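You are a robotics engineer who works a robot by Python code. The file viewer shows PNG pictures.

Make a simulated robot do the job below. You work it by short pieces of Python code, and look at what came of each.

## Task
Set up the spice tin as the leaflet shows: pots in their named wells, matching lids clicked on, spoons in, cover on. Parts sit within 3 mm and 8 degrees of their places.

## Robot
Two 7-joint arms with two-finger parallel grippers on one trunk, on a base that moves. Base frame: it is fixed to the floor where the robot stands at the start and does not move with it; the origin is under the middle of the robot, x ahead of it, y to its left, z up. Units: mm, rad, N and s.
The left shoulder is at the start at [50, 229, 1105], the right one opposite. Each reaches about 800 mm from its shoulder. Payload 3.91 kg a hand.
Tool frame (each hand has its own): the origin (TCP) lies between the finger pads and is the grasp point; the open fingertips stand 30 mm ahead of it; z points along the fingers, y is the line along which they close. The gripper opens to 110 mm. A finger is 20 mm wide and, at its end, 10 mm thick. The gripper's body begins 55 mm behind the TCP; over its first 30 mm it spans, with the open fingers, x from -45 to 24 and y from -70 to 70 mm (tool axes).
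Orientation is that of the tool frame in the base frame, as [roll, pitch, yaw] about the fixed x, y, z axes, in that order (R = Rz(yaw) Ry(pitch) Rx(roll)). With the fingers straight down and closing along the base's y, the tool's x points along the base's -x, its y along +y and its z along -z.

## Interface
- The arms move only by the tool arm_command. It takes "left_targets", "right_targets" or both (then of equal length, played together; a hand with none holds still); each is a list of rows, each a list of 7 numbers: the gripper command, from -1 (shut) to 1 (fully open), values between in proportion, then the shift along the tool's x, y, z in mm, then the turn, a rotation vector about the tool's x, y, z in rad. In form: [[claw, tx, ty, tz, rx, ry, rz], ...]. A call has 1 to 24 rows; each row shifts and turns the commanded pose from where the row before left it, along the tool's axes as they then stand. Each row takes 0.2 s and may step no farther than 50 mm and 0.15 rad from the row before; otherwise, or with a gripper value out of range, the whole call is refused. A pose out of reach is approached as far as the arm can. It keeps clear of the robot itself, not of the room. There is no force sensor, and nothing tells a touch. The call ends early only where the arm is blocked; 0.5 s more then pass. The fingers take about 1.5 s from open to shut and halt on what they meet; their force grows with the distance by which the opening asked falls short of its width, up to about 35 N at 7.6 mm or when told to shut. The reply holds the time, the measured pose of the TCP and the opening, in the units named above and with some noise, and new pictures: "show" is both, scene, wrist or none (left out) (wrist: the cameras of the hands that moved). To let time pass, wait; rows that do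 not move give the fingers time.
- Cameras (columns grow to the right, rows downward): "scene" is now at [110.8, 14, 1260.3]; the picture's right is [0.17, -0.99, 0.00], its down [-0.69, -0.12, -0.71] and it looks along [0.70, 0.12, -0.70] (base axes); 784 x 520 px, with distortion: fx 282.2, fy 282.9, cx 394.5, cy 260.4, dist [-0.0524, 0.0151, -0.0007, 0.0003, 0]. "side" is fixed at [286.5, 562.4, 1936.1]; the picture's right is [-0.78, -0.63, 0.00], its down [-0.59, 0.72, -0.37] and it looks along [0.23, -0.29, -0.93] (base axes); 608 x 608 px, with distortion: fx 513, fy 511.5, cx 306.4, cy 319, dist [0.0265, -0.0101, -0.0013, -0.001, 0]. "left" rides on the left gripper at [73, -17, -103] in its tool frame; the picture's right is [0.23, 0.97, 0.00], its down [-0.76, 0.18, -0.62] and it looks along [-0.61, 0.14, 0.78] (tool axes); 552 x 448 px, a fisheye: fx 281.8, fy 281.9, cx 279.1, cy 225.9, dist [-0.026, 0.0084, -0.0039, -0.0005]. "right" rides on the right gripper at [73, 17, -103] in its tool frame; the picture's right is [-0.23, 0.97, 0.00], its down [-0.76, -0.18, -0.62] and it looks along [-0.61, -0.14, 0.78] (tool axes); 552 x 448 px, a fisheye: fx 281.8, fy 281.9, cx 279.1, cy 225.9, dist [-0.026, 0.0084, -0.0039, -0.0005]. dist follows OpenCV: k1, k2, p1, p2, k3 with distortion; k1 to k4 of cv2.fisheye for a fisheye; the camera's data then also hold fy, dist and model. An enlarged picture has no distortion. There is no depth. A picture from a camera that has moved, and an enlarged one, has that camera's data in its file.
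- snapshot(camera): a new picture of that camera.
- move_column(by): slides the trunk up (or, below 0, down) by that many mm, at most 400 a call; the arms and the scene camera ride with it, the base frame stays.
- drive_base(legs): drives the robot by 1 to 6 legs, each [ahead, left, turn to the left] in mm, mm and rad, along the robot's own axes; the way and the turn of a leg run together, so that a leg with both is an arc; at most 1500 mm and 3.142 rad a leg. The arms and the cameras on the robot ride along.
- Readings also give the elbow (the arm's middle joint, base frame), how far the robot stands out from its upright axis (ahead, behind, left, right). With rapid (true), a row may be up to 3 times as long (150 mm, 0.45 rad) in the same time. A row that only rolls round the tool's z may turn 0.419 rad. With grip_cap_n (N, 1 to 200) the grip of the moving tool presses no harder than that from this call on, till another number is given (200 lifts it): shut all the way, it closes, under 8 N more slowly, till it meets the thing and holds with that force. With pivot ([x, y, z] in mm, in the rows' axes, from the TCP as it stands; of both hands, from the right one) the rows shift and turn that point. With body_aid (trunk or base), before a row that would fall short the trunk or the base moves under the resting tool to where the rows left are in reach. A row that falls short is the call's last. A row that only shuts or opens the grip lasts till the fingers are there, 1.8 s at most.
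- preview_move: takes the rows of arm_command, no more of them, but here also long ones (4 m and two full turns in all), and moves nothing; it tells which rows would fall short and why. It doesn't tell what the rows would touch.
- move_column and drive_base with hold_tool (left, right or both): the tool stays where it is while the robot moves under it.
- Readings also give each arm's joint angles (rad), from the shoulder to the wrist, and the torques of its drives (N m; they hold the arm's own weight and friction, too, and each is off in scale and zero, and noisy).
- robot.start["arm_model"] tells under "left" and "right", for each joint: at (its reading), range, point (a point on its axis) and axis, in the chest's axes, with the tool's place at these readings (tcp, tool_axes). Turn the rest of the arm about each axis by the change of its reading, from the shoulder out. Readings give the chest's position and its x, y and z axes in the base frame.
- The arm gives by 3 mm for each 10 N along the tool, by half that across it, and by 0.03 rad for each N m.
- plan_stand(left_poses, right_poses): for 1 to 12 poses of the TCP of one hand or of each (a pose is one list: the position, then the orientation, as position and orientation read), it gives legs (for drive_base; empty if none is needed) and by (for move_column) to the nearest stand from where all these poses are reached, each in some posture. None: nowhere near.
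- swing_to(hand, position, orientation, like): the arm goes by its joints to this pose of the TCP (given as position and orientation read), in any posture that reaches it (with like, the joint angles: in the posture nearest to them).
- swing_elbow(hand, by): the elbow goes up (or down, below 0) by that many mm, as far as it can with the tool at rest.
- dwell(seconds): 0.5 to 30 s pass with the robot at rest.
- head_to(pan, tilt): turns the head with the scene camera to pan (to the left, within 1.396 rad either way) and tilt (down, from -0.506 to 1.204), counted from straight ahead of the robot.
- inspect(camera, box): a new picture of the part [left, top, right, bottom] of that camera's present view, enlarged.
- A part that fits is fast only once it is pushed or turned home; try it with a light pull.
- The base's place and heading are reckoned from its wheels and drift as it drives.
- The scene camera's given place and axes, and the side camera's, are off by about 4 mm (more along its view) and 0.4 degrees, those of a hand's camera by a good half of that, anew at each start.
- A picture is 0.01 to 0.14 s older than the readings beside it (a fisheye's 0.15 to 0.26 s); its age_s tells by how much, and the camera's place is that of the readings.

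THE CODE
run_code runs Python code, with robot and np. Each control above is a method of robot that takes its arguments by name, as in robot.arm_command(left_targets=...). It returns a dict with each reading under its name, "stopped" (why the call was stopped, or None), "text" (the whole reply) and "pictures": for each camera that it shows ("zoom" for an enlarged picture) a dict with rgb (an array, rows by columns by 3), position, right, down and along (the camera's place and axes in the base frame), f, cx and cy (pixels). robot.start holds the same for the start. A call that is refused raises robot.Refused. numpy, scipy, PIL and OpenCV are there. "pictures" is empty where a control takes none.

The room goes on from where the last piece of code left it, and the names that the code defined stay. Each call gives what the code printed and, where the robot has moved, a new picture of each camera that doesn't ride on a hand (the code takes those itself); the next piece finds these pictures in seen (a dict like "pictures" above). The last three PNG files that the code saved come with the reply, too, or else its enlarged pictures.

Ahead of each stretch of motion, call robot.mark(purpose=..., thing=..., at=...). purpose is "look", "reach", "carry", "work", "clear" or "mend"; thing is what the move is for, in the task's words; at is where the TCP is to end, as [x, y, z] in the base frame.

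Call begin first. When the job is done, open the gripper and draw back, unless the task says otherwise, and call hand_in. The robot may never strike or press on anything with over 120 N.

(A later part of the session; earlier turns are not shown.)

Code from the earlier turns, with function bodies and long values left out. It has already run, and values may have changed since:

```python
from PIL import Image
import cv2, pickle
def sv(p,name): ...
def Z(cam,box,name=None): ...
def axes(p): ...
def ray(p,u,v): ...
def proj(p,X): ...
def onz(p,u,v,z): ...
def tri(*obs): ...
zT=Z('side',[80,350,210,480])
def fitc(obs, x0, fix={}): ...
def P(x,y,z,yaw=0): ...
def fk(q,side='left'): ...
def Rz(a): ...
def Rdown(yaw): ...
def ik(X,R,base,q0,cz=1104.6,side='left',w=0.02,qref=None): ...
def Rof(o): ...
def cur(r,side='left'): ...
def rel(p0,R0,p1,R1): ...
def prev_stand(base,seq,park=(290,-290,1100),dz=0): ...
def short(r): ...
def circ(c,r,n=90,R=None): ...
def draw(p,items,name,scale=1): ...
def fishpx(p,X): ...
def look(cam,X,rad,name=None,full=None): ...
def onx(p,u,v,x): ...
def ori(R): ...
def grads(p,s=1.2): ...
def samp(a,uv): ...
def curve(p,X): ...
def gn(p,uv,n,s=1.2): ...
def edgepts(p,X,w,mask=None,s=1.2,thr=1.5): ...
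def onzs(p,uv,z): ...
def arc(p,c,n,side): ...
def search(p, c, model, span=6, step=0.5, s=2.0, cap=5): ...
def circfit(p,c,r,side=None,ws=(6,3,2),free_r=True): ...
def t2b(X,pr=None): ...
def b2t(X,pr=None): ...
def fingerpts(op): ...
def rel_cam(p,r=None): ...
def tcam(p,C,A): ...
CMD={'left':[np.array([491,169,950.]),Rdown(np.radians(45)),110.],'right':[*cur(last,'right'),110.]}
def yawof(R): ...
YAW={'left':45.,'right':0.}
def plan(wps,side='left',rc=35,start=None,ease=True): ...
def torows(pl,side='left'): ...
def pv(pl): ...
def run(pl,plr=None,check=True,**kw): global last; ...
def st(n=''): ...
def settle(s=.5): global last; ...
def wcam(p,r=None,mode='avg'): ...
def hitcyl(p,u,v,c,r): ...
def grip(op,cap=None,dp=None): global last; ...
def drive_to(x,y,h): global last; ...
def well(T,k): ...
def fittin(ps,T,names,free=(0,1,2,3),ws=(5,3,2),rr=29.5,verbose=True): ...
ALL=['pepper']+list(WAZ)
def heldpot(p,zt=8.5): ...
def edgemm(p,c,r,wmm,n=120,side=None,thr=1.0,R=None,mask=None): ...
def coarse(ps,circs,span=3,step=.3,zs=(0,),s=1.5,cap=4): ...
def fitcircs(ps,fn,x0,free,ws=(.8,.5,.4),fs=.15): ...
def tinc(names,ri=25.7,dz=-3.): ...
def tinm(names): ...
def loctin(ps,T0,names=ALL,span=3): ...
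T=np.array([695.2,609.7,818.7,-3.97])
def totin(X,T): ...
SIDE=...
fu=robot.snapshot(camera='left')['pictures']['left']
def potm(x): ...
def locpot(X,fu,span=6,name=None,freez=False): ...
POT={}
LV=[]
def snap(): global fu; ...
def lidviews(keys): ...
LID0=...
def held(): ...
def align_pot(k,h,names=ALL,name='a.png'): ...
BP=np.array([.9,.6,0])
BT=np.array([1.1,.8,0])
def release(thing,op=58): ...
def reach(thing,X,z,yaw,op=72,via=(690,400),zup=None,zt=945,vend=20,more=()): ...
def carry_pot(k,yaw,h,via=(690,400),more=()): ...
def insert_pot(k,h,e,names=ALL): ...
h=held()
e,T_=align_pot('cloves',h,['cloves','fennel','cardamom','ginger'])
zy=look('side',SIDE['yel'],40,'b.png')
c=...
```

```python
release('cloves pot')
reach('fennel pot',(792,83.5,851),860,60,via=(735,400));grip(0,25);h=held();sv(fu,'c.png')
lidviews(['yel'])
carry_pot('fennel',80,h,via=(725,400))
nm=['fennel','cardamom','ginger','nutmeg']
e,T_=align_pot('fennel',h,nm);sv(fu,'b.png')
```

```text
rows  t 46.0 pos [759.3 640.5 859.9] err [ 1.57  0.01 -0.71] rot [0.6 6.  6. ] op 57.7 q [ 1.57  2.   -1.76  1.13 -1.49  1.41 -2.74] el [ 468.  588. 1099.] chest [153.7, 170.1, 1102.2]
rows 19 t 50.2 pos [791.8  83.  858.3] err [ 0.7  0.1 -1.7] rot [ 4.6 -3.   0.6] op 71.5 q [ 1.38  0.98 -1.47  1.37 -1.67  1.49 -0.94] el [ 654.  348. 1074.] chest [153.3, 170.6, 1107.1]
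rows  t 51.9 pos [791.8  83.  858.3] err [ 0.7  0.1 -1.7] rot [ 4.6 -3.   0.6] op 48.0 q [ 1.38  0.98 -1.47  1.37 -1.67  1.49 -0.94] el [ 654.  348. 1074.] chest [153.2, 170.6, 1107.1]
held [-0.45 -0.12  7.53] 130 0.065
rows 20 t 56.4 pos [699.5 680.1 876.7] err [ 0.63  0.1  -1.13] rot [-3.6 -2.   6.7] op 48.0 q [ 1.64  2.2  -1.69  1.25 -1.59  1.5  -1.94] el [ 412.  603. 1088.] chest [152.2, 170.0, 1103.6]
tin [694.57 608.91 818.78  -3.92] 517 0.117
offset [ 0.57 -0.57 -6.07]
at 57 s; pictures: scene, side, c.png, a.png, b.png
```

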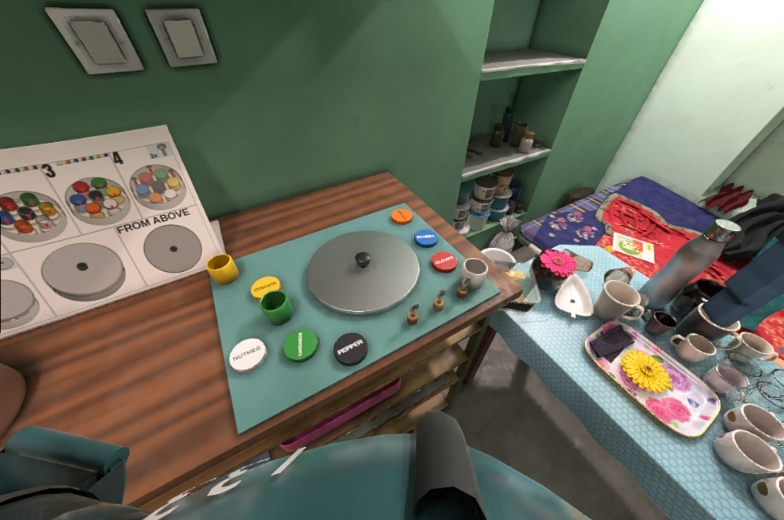

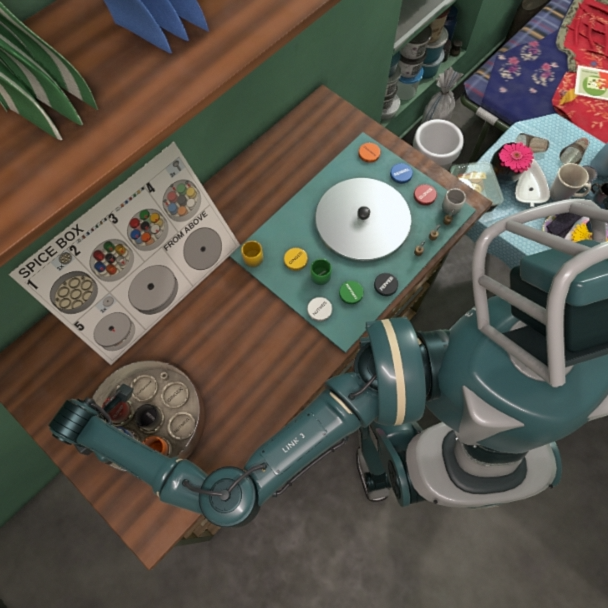

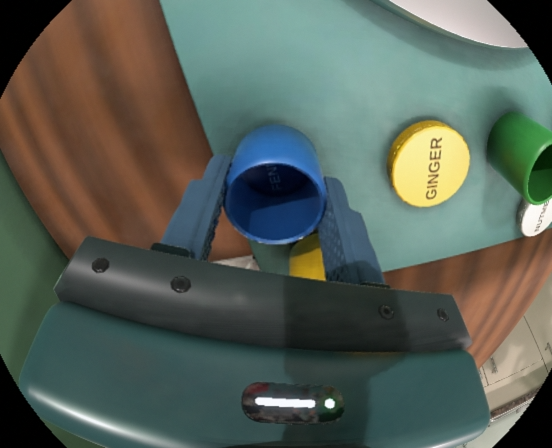

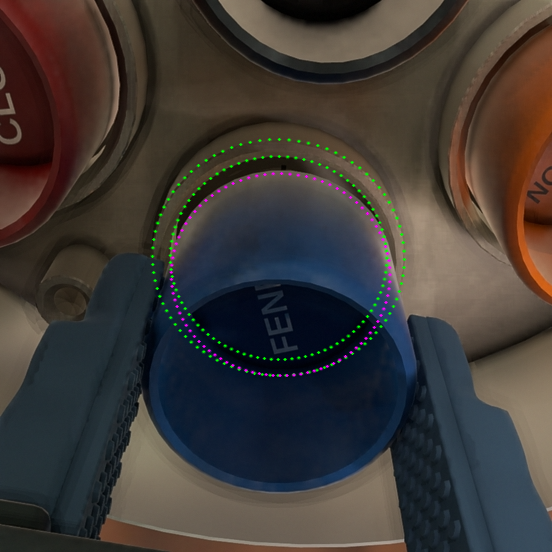

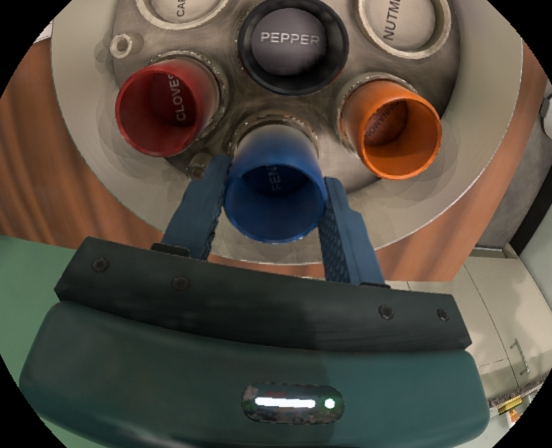

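```python
e2,T_=insert_pot('fennel',h,e,nm)
assert e2[2]>9.5 and np.hypot(*e2[:2])<1.6
release('fennel pot')
reach('ginger pot',(782.8,168.9,851),860,42,via=(725,400));grip(0,25);h=held();sv(fu,'c.png')
lidviews(['yel'])
carry_pot('ginger',72,h,via=(725,380))
nm=['cardamom','ginger','nutmeg']
e,T_=align_pot('ginger',h,nm);sv(fu,'b.png')
```

```text
rows 4 t 58.0 pos [700.1 680.6 859. ] err [ 0.66  1.17 -0.86] rot [-4.6 -5.   5.7] op 48.0 q [ 1.65  2.2  -1.75  1.24 -1.59  1.45 -1.94] el [ 412.  605. 1089.] chest [152.2, 170.2, 1103.7]
tin [694.85 608.99 818.41  -4.09] 490 0.12
offset [-0.11 -0.99 11.78]
rows  t 59.2 pos [699.8 679.1 859.7] err [ 0.36 -0.33 -0.16] rot [-0.6  2.  -0.3] op 58.1 q [ 1.66  2.2  -1.75  1.24 -1.58  1.45 -1.93] el [ 412.  605. 1086.] chest [152.2, 170.0, 1103.7]
rows 18 t 63.1 pos [783.6 167.4 859.7] err [ 1.7 -0.9 -0.3] rot [-1.6  0.  -0.6] op 71.4 q [ 1.38  1.24 -1.52  1.58 -1.63  1.45 -1.3 ] el [ 633.  424. 1090.] chest [153.6, 170.5, 1108.7]
rows  t 64.6 pos [783.1 168.3 859.3] err [ 1.2  0.  -0.7] rot [ 0.6 -0.  -0.6] op 47.6 q [ 1.38  1.24 -1.51  1.58 -1.63  1.45 -1.3 ] el [ 630.  425. 1089.] chest [153.5, 170.5, 1108.7]
held [-0.42 -0.02  7.94] 113 0.085
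rows 15 t 68.1 pos [690.4 537.5 877.2] err [ 1.41  0.52 -1.04] rot [-2.6  1.  -2. ] op 47.6 q [ 1.65  2.24 -1.72  1.77 -1.63  1.49 -1.58] el [ 398.  609. 1092.] chest [153.5, 170.4, 1109.0]
tin [695.62 608.4  818.51  -4.09] 719 0.105
offset [ 0.41 -0.91 -5.88]
at 69 s; pictures: scene, side, c.png, a.png, b.png
```

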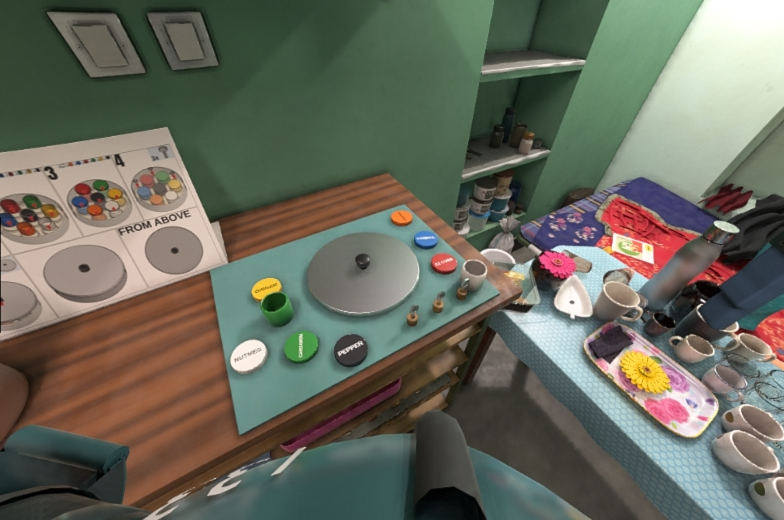

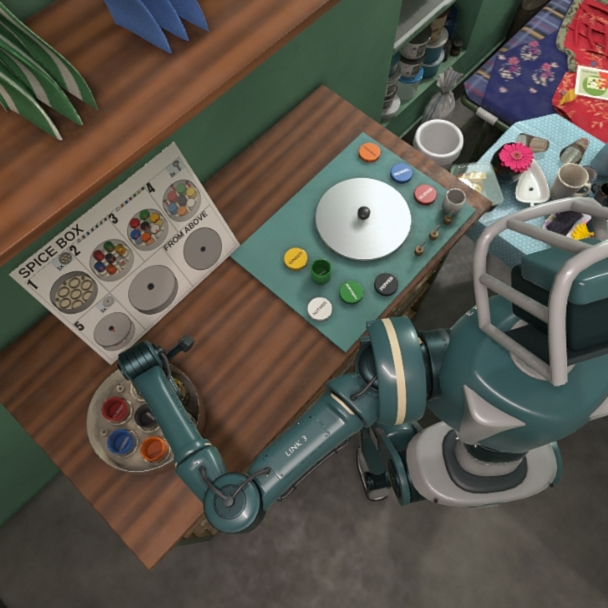

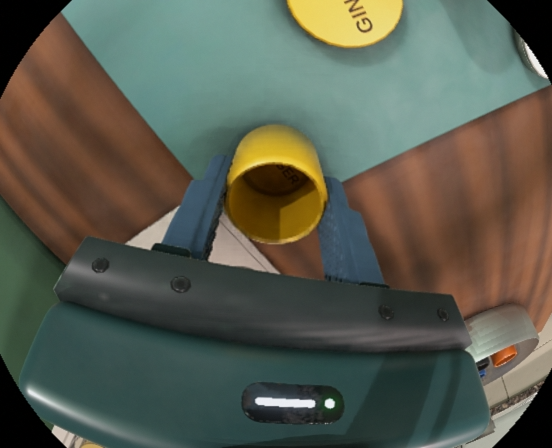

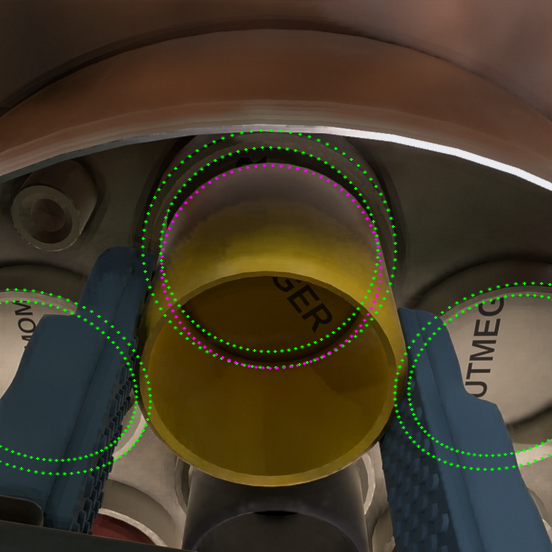

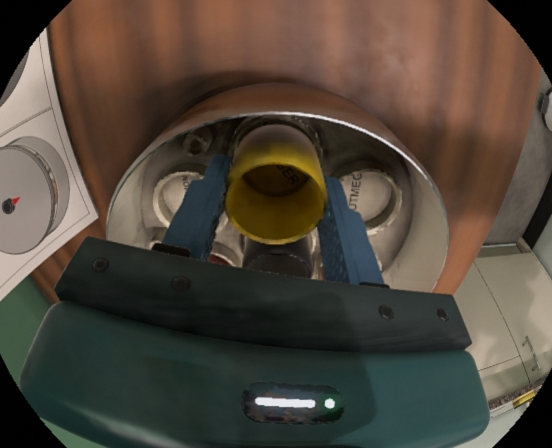

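```python
e2,T_=insert_pot('ginger',h,e,nm)
assert e2[2]>9.5 and np.hypot(*e2[:2])<1.6
release('ginger pot')
reach('cardamom pot',POT['grn'],860,65,via=(690,330));grip(0,25);h=held();sv(fu,'c.png')
lidviews(['yel','grn','wht','blk'])
carry_pot('cardamom',125,h,via=(720,350))
nm=['cardamom','nutmeg']
e,T_=align_pot('cardamom',h,nm);sv(fu,'b.png')
```

```text
rows 4 t 69.7 pos [689.8 537.1 860.3] err [ 0.4   1.02 -0.16] rot [-1.6 -1.  -3. ] op 47.6 q [ 1.65  2.23 -1.77  1.76 -1.65  1.44 -1.58] el [ 402.  609. 1090.] chest [153.4, 170.6, 1108.9]
tin [694.23 608.71 818.59  -4.01] 689 0.117
offset [-0.09 -0.85 10.97]
rows  t 70.9 pos [691.3 535.9 859.4] err [ 1.9  -0.18 -1.06] rot [-3.6 -1.  -2. ] op 58.2 q [ 1.64  2.23 -1.77  1.76 -1.65  1.44 -1.57] el [ 400.  608. 1094.] chest [153.5, 170.5, 1108.9]
rows 17 t 74.6 pos [620.5 102.4 859.8] err [ 0.13  0.63 -0.2 ] rot [-0.6  3.   4.9] op 71.9 q [ 1.41  1.16 -1.58  2.09 -1.7   1.46 -0.31] el [ 643.  401. 1083.] chest [153.6, 169.9, 1105.3]
rows  t 75.8 pos [621.3 101.9 859.8] err [ 0.93  0.13 -0.2 ] rot [-0.6  3.   4.9] op 47.6 q [ 1.41  1.16 -1.58  2.08 -1.7   1.46 -0.31] el [ 643.  401. 1083.] chest [153.5, 169.9, 1105.3]
held [-1.27  0.    8.41] 127 0.058
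rows 17 t 79.7 pos [756.1 568.2 878.7] err [ 1.81  0.4  -0.01] rot [-2.6  1.   2.1] op 47.3 q [ 1.61  2.04 -1.7   1.42 -1.57  1.47 -0.81] el [ 457.  592. 1100.] chest [152.5, 170.3, 1106.9]
tin [695.11 609.06 818.91  -4.11] 425 0.102
offset [ 0.38 -0.6  -6.91]
at 80 s; pictures: scene, side, c.png, a.png, b.png
```

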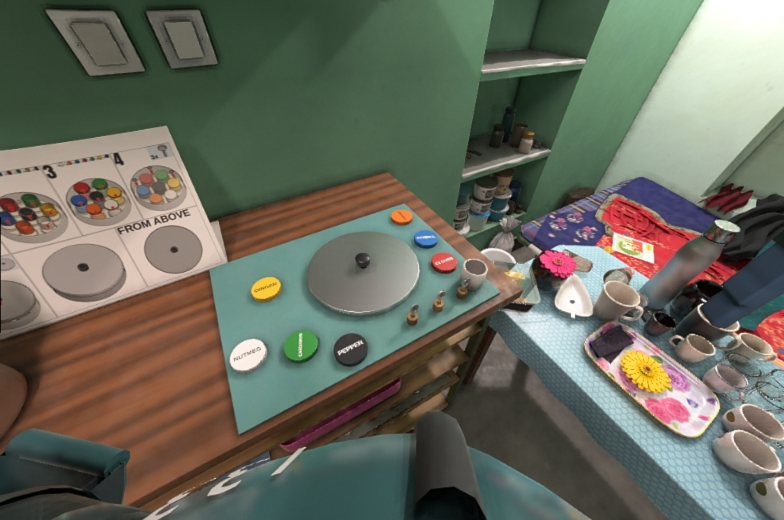

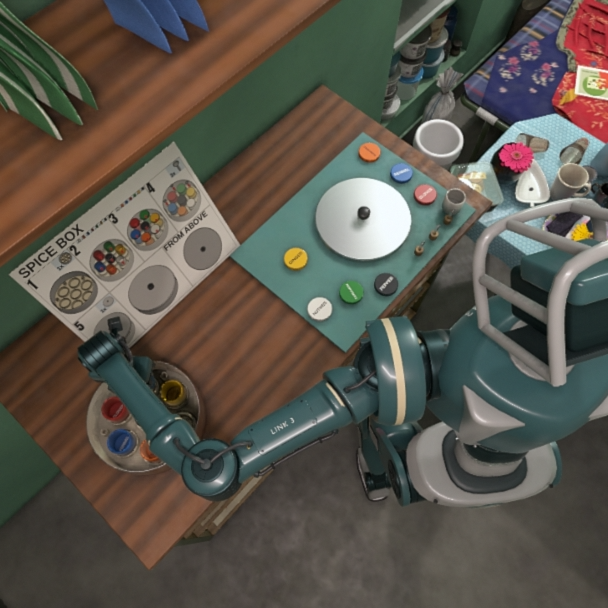

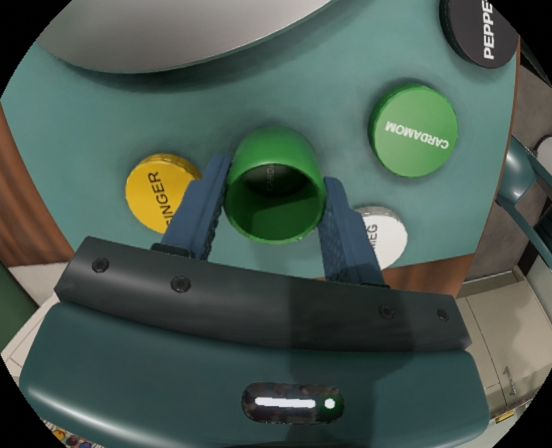

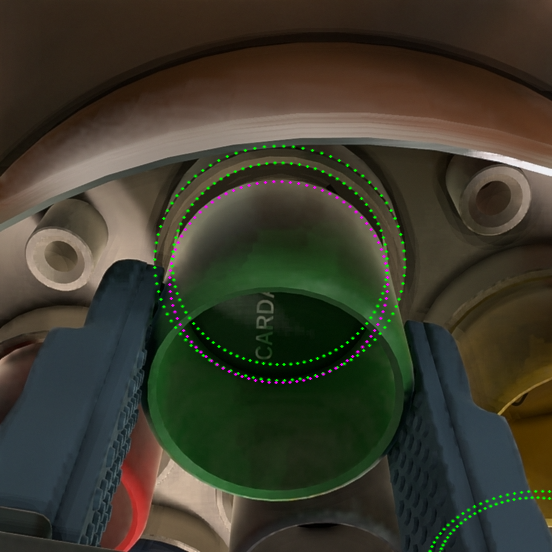

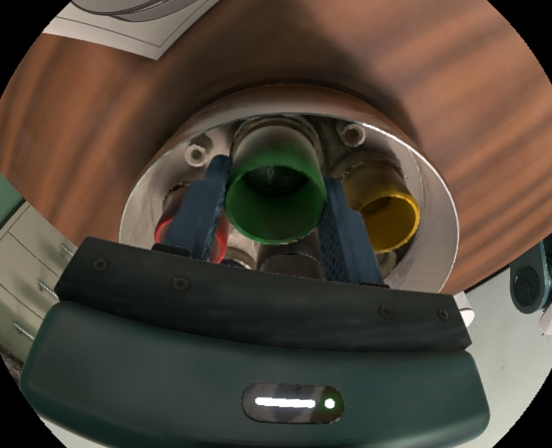

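```python
def sock(T,i,r=94.,dz=8.8):
    a=np.radians(T[3]+60*i);return np.array([T[0]+r*np.cos(a),T[1]+r*np.sin(a),T[2]+dz])
SV=[(i,wcam(look('left',sock(T,i),16,None,fu)),T_.copy()) for i in (0,-1)]
e2,T_=insert_pot('cardamom',h,e,nm)
assert e2[2]>9.5 and np.hypot(*e2[:2])<1.6
SV+=[(i,wcam(look('left',sock(T,i),16,None,fu)),T_.copy()) for i in (0,-1)]
release('cardamom pot')
reach('nutmeg pot',(479,-264,851),912,-70,via=(720,300),more=[dict(p=(620,-60,945),yaw=-10,rc=150)],vend=25);settle()
snap();sv(fu,'b.png')
POT['wht']=locpot((479,-264,851),fu,8,'a.png',True)
sp=[wcam(look('left',X,30,None,fu)) for X in [(463,-217,838),(466,-158,838)]];sv(sp[0],'c.png')
```

```text
rows 4 t 81.2 pos [754.9 568.4 859.2] err [ 0.23  1.2  -0.7 ] rot [-1.6 -5.   1.1] op 47.3 q [ 1.64  2.03 -1.78  1.41 -1.58  1.43 -0.81] el [ 461.  594. 1092.] chest [152.5, 170.5, 1106.9]
tin [695.27 609.62 818.66  -4.  ] 431 0.086
offset [ 0.66 -0.51 12.61]
rows  t 82.5 pos [755.4 568.  859.2] err [ 0.73  0.8  -0.7 ] rot [1.6 4.  1.1] op 58.5 q [ 1.64  2.04 -1.78  1.41 -1.57  1.42 -0.82] el [ 458.  592. 1094.] chest [152.5, 170.3, 1106.9]
rows 28 t 89.2 pos [ 477.9 -263.3  912.3] err [-0.2  1.3  0.3] rot [1.6 1.  2.9] op 71.5 q [ 1.55 -0.2  -1.55  0.78 -1.6   1.57 -2.62] el [ 509.   36. 1101.] chest [153.7, 170.5, 1108.4]
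pot [ 481.24 -264.97  851.89] 131 0.04
at 90 s; pictures: scene, side, b.png, a.png, c.png
```

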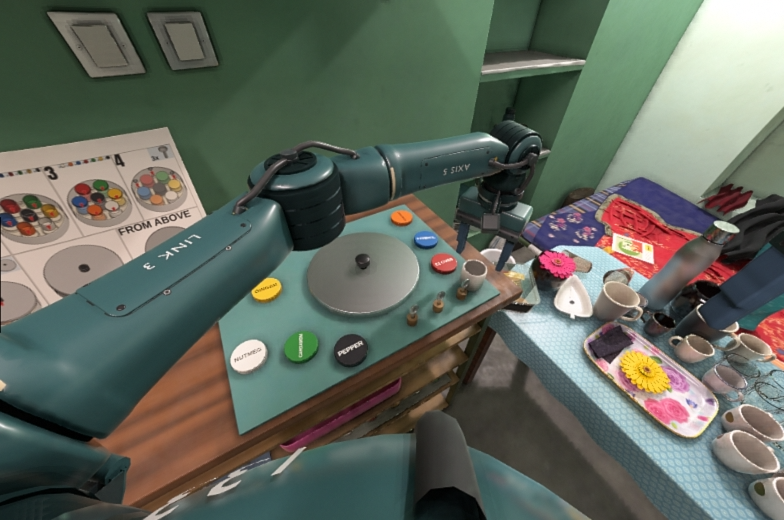

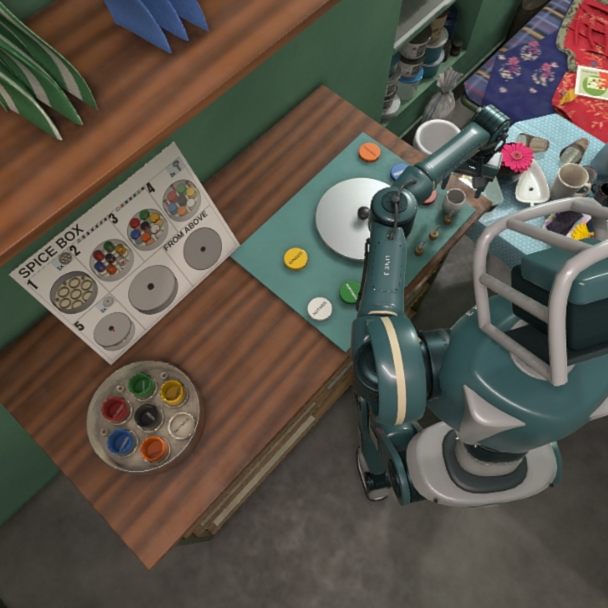

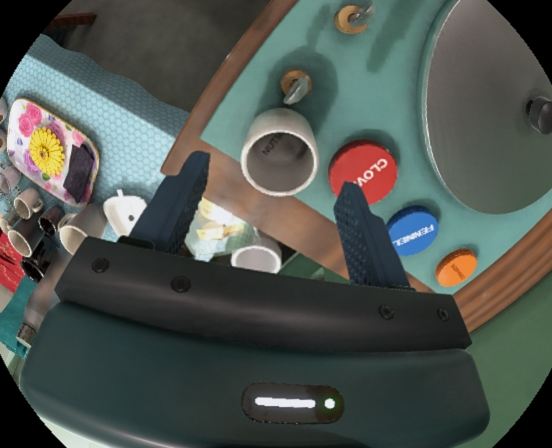

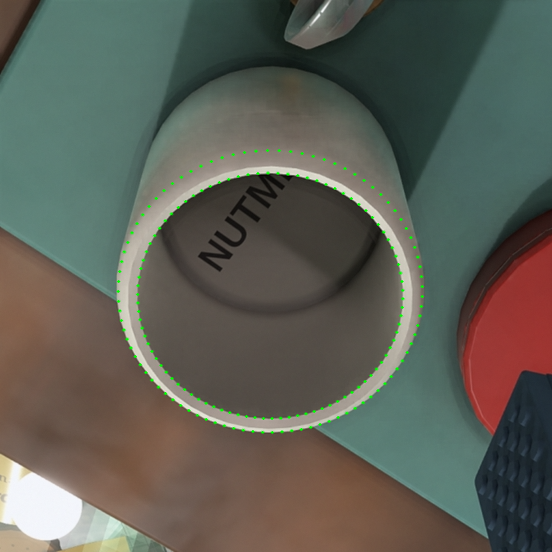

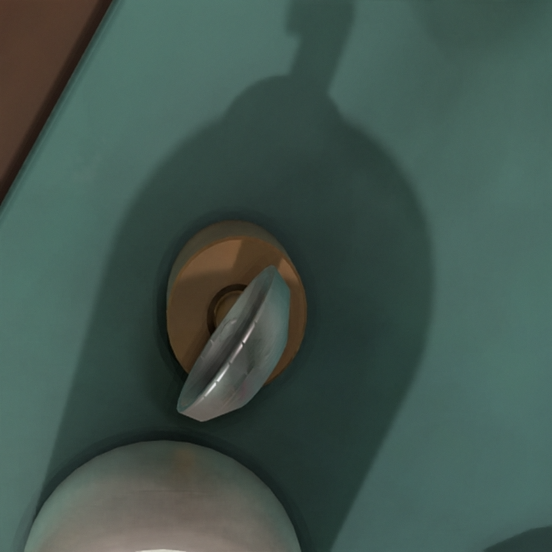

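```python
for k in ('red','blu','org'): LID0[k]=LID0[k]+[-4,1,0]
lidviews(['red','blu','org'])
KV=[wcam(look('left',(636,-88,840),30,None,fu))]
SPV=[(3,sp[0]),(2,sp[1])]
c=POT['wht']-[.2,.9,0]
robot.mark(purpose='reach',thing='nutmeg pot',at=[float(c[0]),float(c[1]),860])
run(plan([dict(p=(c[0],c[1],860),v=20)]));grip(0,25);h=held();sv(fu,'c.png')
lidviews(['red','blu']);SPV.append((3,wcam(look('left',(463,-217,838),30,None,fu))))
carry_pot('nutmeg',35,h,via=(680,330),more=[dict(p=(620,-40,955),yaw=-35,rc=150)])
nm=['nutmeg']
def loctin(ps,T0,names=ALL,span=3):
    fr=range(4) if len(names)>1 else range(2)
    d=coarse(ps,tinm(names)(T0),span=span,zs=(-1.5,0,1.5) if len(names)>1 else (0,));x,n,m=fitcircs(ps,tinm(names),np.array(T0[:4])+np.r_[d,0],fr);print('tin',x,n,m);return x
e,T_=align_pot('nutmeg',h,nm);sv(fu,'b.png')
```

```text
rows 4 t 90.8 pos [ 480.3 -266.1  860.3] err [-0.74 -0.23  0.3 ] rot [3.6 2.  1.9] op 71.5 q [ 1.46 -0.21 -1.59  0.72 -1.64  1.49 -2.66] el [ 502.   34. 1075.] chest [153.9, 170.4, 1108.3]
rows  t 92.3 pos [ 480.5 -266.   860.8] err [-0.54 -0.13  0.8 ] rot [3.6 2.  1.9] op 48.0 q [ 1.46 -0.21 -1.59  0.72 -1.64  1.49 -2.66] el [ 502.   34. 1075.] chest [153.8, 170.5, 1108.3]
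held [-0.73 -0.16  7.57] 131 0.058
rows 26 t 98.6 pos [629.9 577.9 876.6] err [ 0.92  0.76 -1.27] rot [0.6 6.  4.3] op 48.0 q [ 1.65  2.45 -1.71  1.85 -1.65  1.51 -2.36] el [ 333.  609. 1087.] chest [153.9, 170.3, 1108.6]
tin [693.94 608.63 818.7   -3.97] 314 0.079
offset [-0.41 -0.89 -5.87]
at 99 s; pictures: scene, side, c.png, a.png, b.png
```

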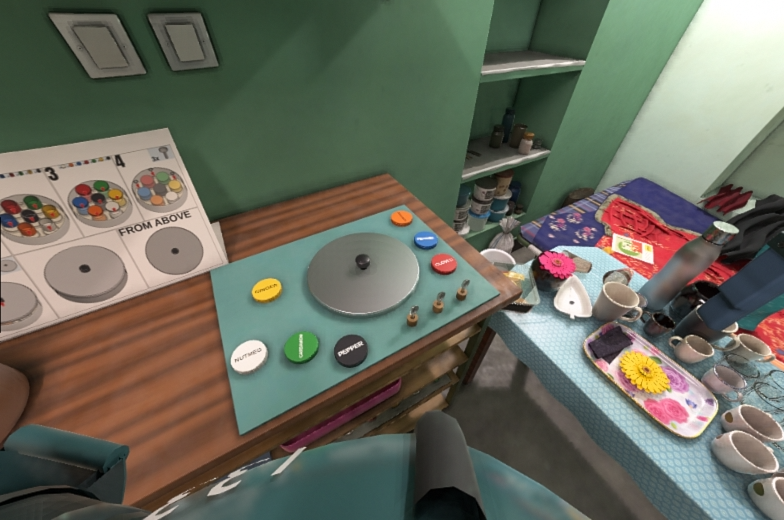

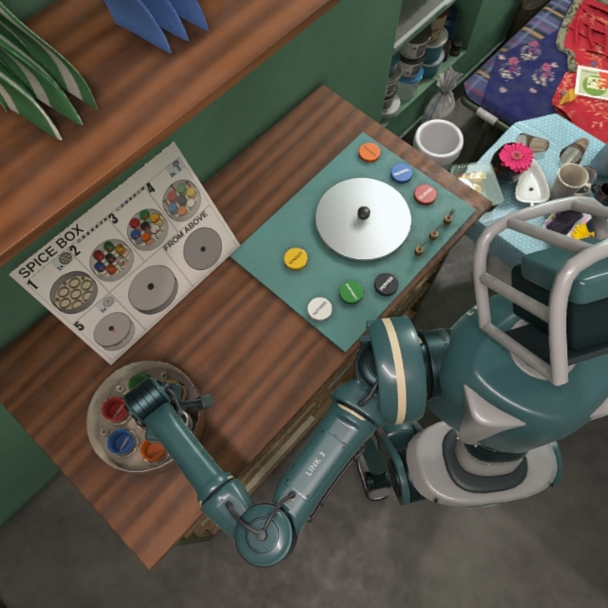

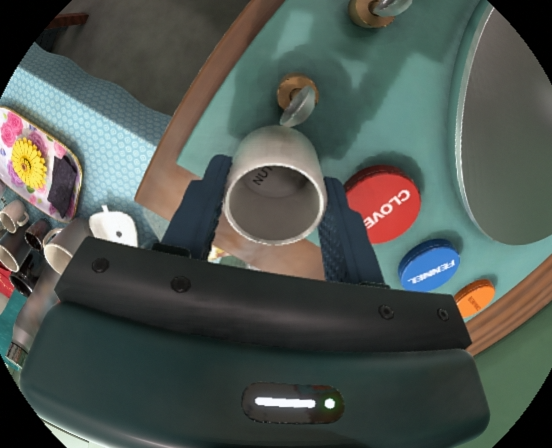

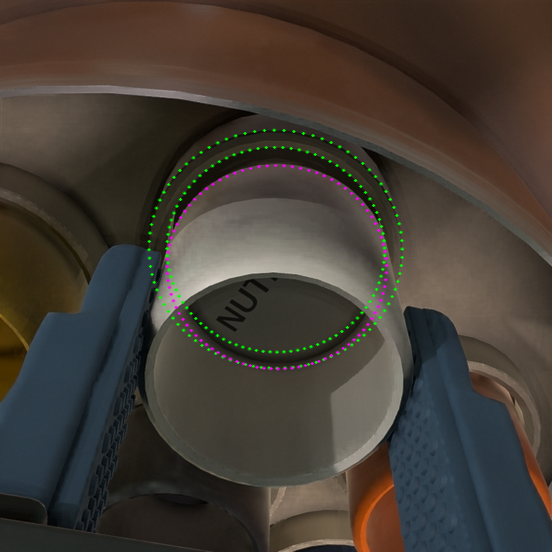

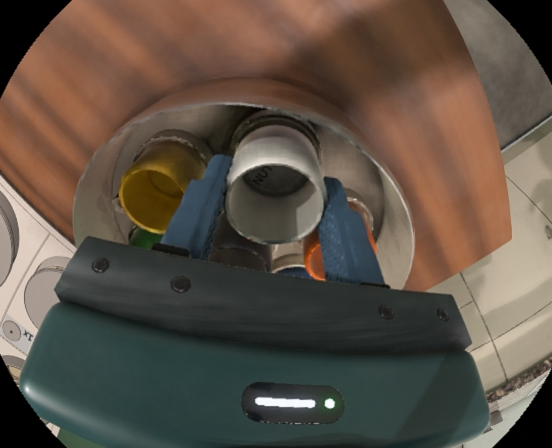

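```python
e2,T_=insert_pot('nutmeg',h,e,nm)
print([(i,k) for i,(k,p) in enumerate(LV)])
def tile(ims,name,cols=3,sz=None):
    ims=[cv2.resize(i,(sz or 552,sz or 552),interpolation=cv2.INTER_AREA) for i in ims]
    while len(ims)%cols: ims.append(np.zeros_like(ims[0]))
    Image.fromarray(np.vstack([np.hstack(ims[i:i+cols]) for i in range(0,len(ims),cols)])).save(name)
tile([p['rgb'] for k,p in LV],'b.png',4,330)
tile([LV[5][1]['rgb'],LV[8][1]['rgb'],LV[-2][1]['rgb'],LV[-1][1]['rgb']],'c.png',2)
```

```text
rows 4 t 100.2 pos [630.4 577.4 859.4] err [ 1.83  1.14 -0.71] rot [-0.6 -3.   3.3] op 48.0 q [ 1.66  2.45 -1.77  1.85 -1.68  1.46 -2.35] el [ 334.  614. 1086.] chest [154.0, 170.4, 1108.6]
tin [694.83 608.54 818.7   -3.97] 272 0.102
offset [-0.61 -0.52 11.13]
[(0, 'yel'), (1, 'wht'), (2, 'yel'), (3, 'wht'), (4, 'yel'), (5, 'yel'), (6, 'yel'), (7, 'yel'), (8, 'grn'), (9, 'wht'), (10, 'blk'), (11, 'red'), (12, 'blu'), (13, 'org'), (14, 'red'), (15, 'blu')]
at 101 s; pictures: scene, side, a.png, b.png, c.png
```

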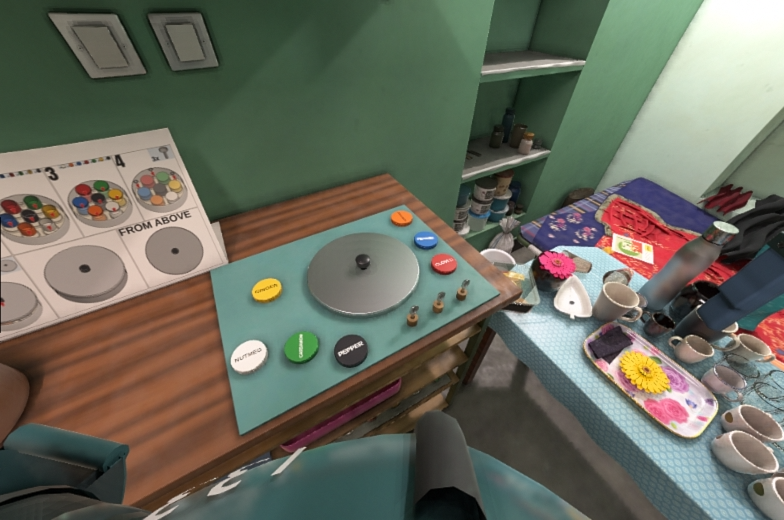

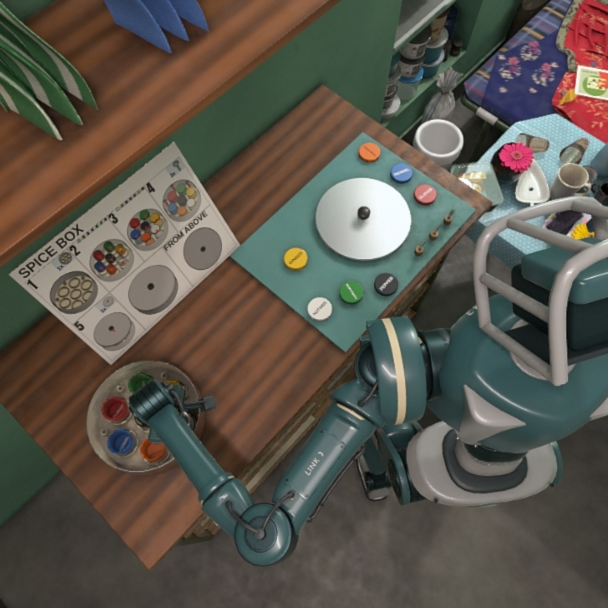

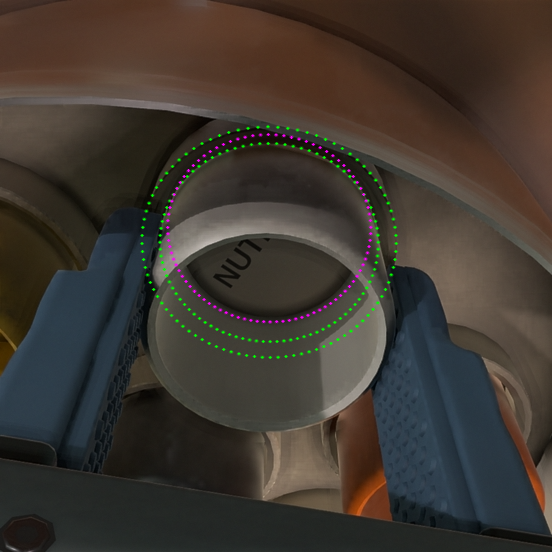

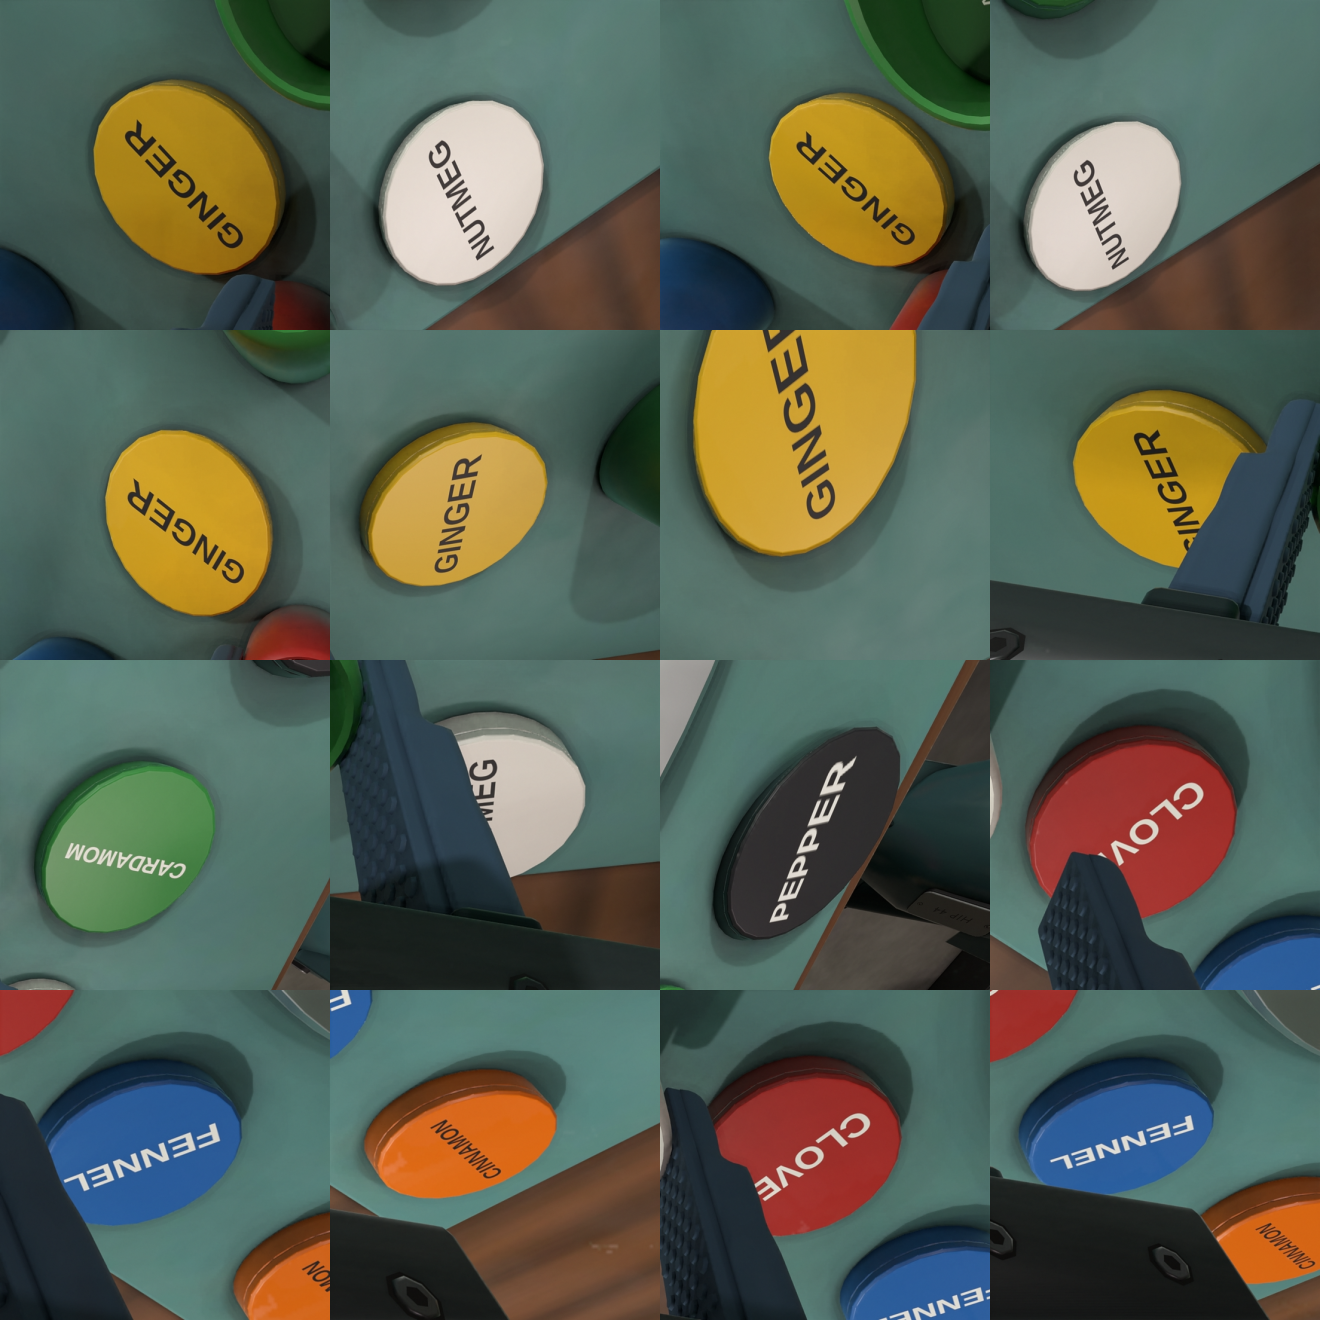

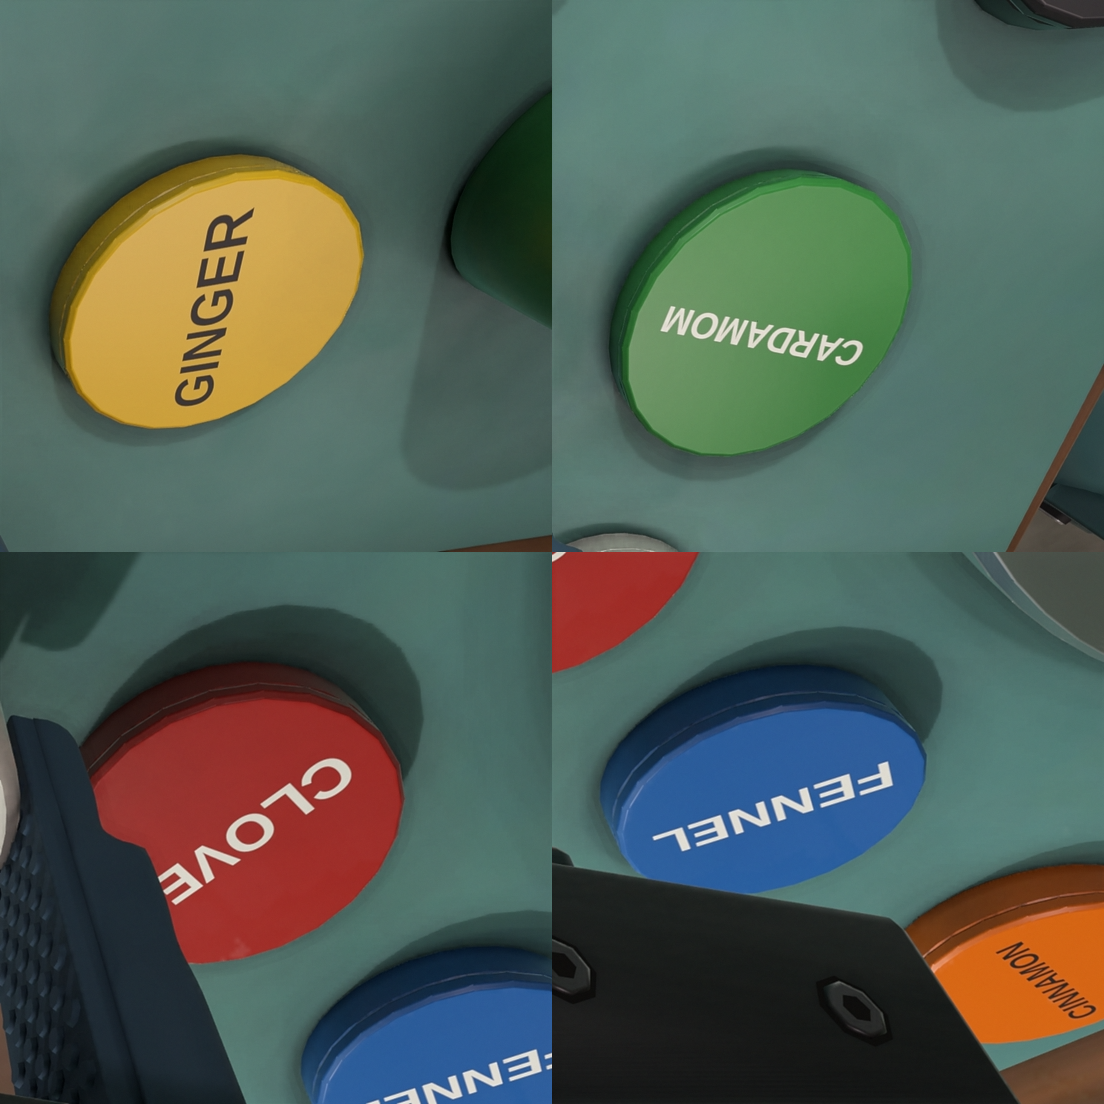

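```python
def lidm(x):
    c=np.array(x[:3]);r=x[3];H=x[4]
    return [(c-[0,0,.8],r,('far',.1)),(c-[0,0,H],r,('near',.3))]
ys=[LV[i][1] for i in (0,2,4,5)]
best=None
for r_ in (27,27.5,28,28.5,29):
  for H in (9,11,13):
    x0=np.r_[LID0['yel'],r_,H];d=coarse(ys,lidm(x0),span=3,step=.5,zs=np.arange(-3,3.1,1));x0[:3]+=d
    x,n,m=fitcircs(ys,lidm,x0,range(5),ws=(1.2,.8,.6),fs=.3);print(r_,H,x,n,m)
```

```text
27 9 [696.39 105.55 819.87  27.77   5.71] 351 0.179
27 11 [696.33 105.57 819.81  27.8    6.93] 347 0.167
27 13 [696.93 105.13 821.18  27.17  12.83] 318 0.179
27.5 9 [696.33 105.49 819.83  27.83   6.78] 350 0.179
27.5 11 [696.88 104.96 821.03  27.39  12.24] 334 0.194
27.5 13 [696.57 105.57 820.36  27.43  15.07] 308 0.181
28 9 [696.38 105.58 819.89  27.76   9.02] 329 0.186
28 11 [696.05 105.66 818.88  28.41  12.42] 354 0.135
28 13 [696.07 105.71 818.72  28.53  12.06] 365 0.158
28.5 9 [696.26 105.24 819.7   27.99  13.12] 321 0.228
28.5 11 [696.09 105.74 818.68  28.57  11.97] 367 0.154
28.5 13 [696.1  105.76 818.61  28.62  11.79] 369 0.146
29 9 [696.13 105.8  818.53  28.68  11.61] 369 0.148
29 11 [696.13 105.8  818.52  28.69  11.59] 369 0.147
29 13 [696.16 105.84 818.43  28.75  11.42] 364 0.136
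at 101 s; pictures: none, as the robot has not moved
```

```python
RL,HL=28.5,12.
def lidm3(x): return lidm(np.r_[x[:3],RL,HL])
LID={}
for k in LID0:
    ps=[p for kk,p in LV if kk==k];res=[]
    for p in ps:
        x0=LID0[k].copy();x0[2]=818.7;x0+=coarse([p],lidm3(x0),span=6,step=.4)
        x,n,m=fitcircs([p],lidm3,x0,(0,1));res.append(x)
    LID[k]=np.median(res,0);print(k,LID0[k],LID[k],np.array(res)[:,:2].round(1).tolist())
NAME=dict(yel='ginger',wht='nutmeg',grn='cardamom',blk='pepper',red='cloves',blu='fennel',org='cinnamon')
release('nutmeg pot')
reach('pepper lid',LID['blk'],858,10,op=80,via=(650,300),more=[]);settle()
snap();sv(fu,'b.png')
def loclid(X,span=4,name=None,free=(0,1)):
    p=wcam(look('left',X,45,None,fu));x0=np.array(X,float);x0+=coarse([p],lidm3(x0),span=span,step=.4,zs=(-2,-1,0,1,2) if 2 in free else (0,))
    x,n,m=fitcircs([p],lidm3,x0,free);print('lid',x,n,m,'tool',b2t(x,p['tcp']))
    if name: draw(p,[(circ(c,r),(0,255,0)) for c,r,_ in lidm3(x)],name)
    return x,b2t(x,p['tcp'])
x,_=loclid(LID['blk'],name='a.png');loclid(x,1,free=(0,1,2));loclid(LID['grn']);
zs=look('side',(680,614,840),125,'c.png')
```

```text
yel [696.73 106.38 818.  ] [696.13 105.17 818.7 ] [[696.1, 105.8], [695.8, 105.4], [696.7, 103.9], [696.1, 105.8], [696.7, 104.7], [695.8, 105.0]]
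wht [567.5  173.96 818.  ] [566.49 174.55 818.7 ] [[566.5, 174.6], [566.9, 173.9], [566.3, 174.6]]
grn [536.05  92.1  818.  ] [534.63  92.4  818.7 ] [[534.6, 92.4]]
blk [483.67  22.13 818.  ] [481.21  22.32 818.7 ] [[481.2, 22.3]]
red [ 552.42 -249.24  818.  ] [ 553.41 -250.12  818.7 ] [[553.5, -249.5], [553.3, -250.7]]
blu [ 639.29 -265.06  818.  ] [ 641.21 -267.93  818.7 ] [[641.6, -267.3], [640.8, -268.6]]
org [ 744.66 -266.37  818.  ] [ 748.05 -269.86  818.7 ] [[748.1, -269.9]]
rows  t 101.3 pos [628.8 576.6 860.1] err [ 0.23  0.34 -0.01] rot [ 0.6 -3.   1.3] op 57.9 q [ 1.66  2.46 -1.77  1.86 -1.68  1.46 -2.35] el [ 334.  614. 1086.] chest [153.9, 170.3, 1108.6]
rows 20 t 105.8 pos [480.4  21.5 858. ] err [ 0.09 -0.22  0.  ] rot [-3.6  0.  -2.1] op 80.0 q [ 1.39  0.71 -1.61  2.19 -1.77  1.52 -0.71] el [ 652.  265. 1069.] chest [152.7, 170.5, 1112.1]
lid [482.69  23.27 818.7 ] 104 0.09 tool [-2.46  0.41 39.44]
lid [481.97  23.02 819.53] 103 0.082 tool [-1.69  0.3  38.6 ]
lid [534.11  92.54 818.7 ] 42 0.172 tool [-65.34  59.46  39.58]
at 106 s; pictures: scene, side, b.png, a.png, c.png
```

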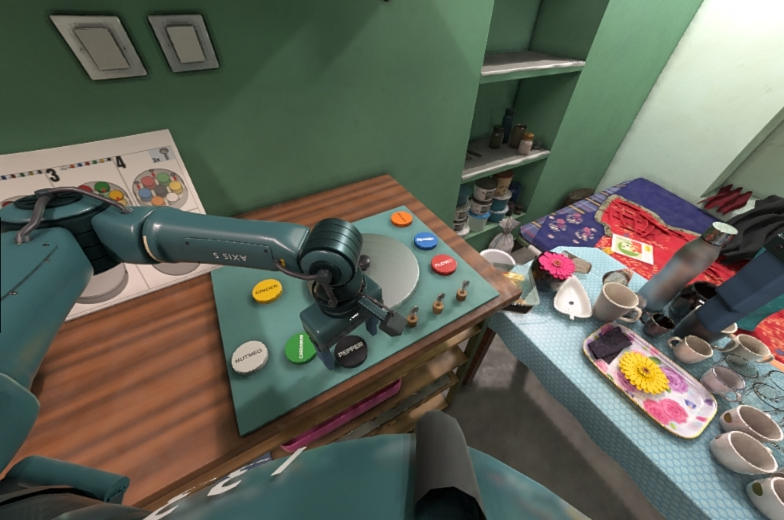

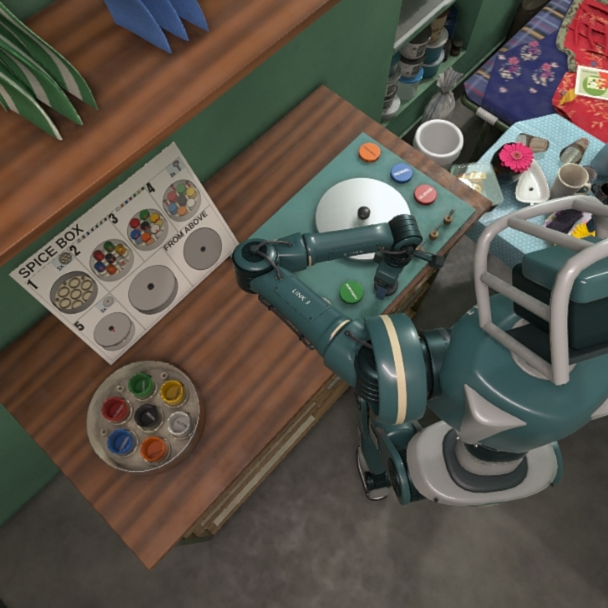

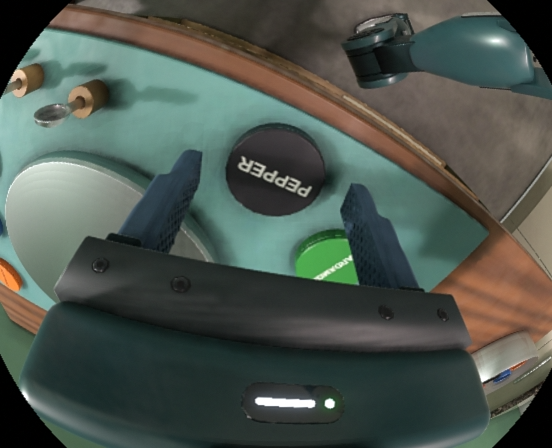

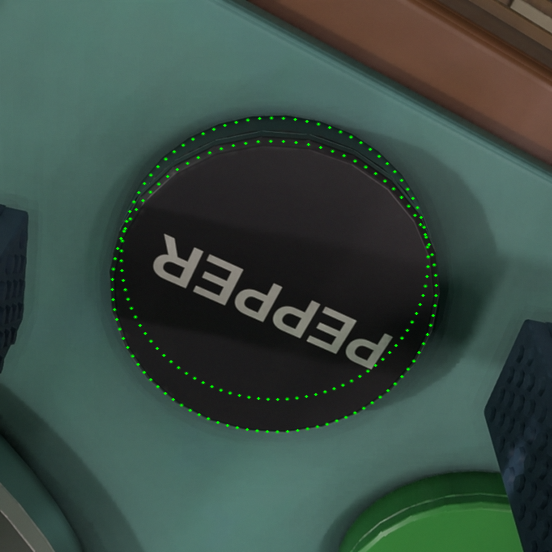

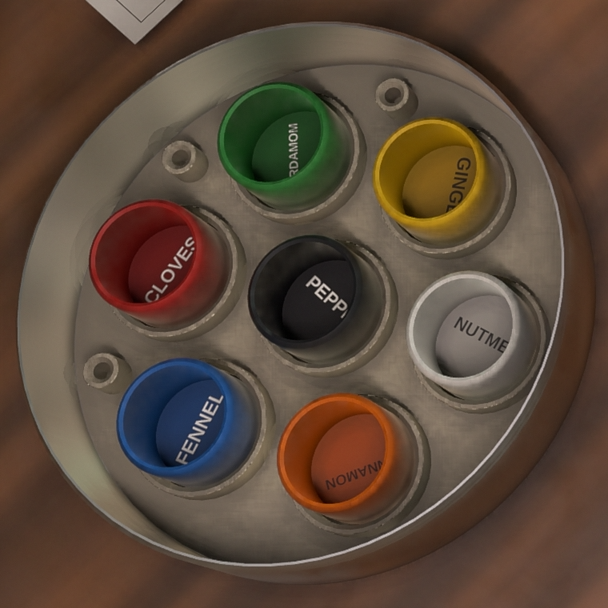

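```python
Ts,n,m=fitcircs([zT],tinm(ALL),[681.3,614.4,821,-3.6],(0,1,3));print(Ts,n,m)
Ts2=fitcircs([zs],lambda t:[(well(t,k),29.5,('near',.2)) for k in ALL],Ts,(0,1,3));print(Ts2)
OFF={}
for k in ALL:
    X=well(Ts,k)+[0,0,33];fn=lambda x:[(np.array(x[:3]),21.65,None),(np.array(x[:3])-[0,0,.5],24.85,('far',0))]
    X1=X+coarse([zs],fn(X),span=2,step=.25);x,n,m=fitcircs([zs],fn,X1,(0,1));OFF[k]=x-X;print(k,x-X,n,m)
for i,X in ((1,(469,-99,838)),(2,(466,-158,838))):
    SPV.append((i,wcam(look('left',X,32,None,fu))))
sv(SPV[-2][1],'b.png')
c=CMD['left'][0]+[2.0,1.0,0]
robot.mark(purpose='reach',thing='pepper lid',at=[float(c[0]),float(c[1]),839])
run(plan([dict(p=(c[0],c[1],839.3),v=10)]));grip(0,35);snap()
x,hl=loclid(t2b((0,0,20.5)),name='a.png',free=(0,1,2));sv(fu,'c.png')
```

```text
[681.32 614.38 821.    -3.6 ] 1459 0.083
(array([681.14, 614.26, 821.  ,  -3.6 ]), 333, 0.102)
pepper [-1.25 -0.99  0.  ] 147 0.121
cloves [-0.45 -0.54  0.  ] 127 0.101
fennel [-1.08 -0.52  0.  ] 134 0.113
cinnamon [-0.43 -1.03  0.  ] 125 0.143
nutmeg [-1.24 -0.85  0.  ] 86 0.142
ginger [-0.97 -0.7   0.  ] 91 0.13
cardamom [-0.56 -0.73  0.  ] 125 0.126
rows 2 t 107.0 pos [483.1  23.5 839.4] err [0.79 0.78 0.1 ] rot [-3.6  0.  -2.1] op 80.0 q [ 1.37  0.72 -1.63  2.18 -1.8   1.51 -0.72] el [ 653.  267. 1056.] chest [153.3, 171.6, 1105.2]
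rows  t 108.1 pos [482.9  23.7 839.4] err [0.59 0.98 0.1 ] rot [-3.6  1.   5.9] op 56.7 q [ 1.37  0.72 -1.63  2.18 -1.8   1.51 -0.73] el [ 653.  267. 1056.] chest [153.2, 171.6, 1105.1]
lid [482.16  22.69 819.03] 103 0.096 tool [ 0.08 -0.24 20.15]
at 108 s; pictures: scene, side, b.png, a.png, c.png
```

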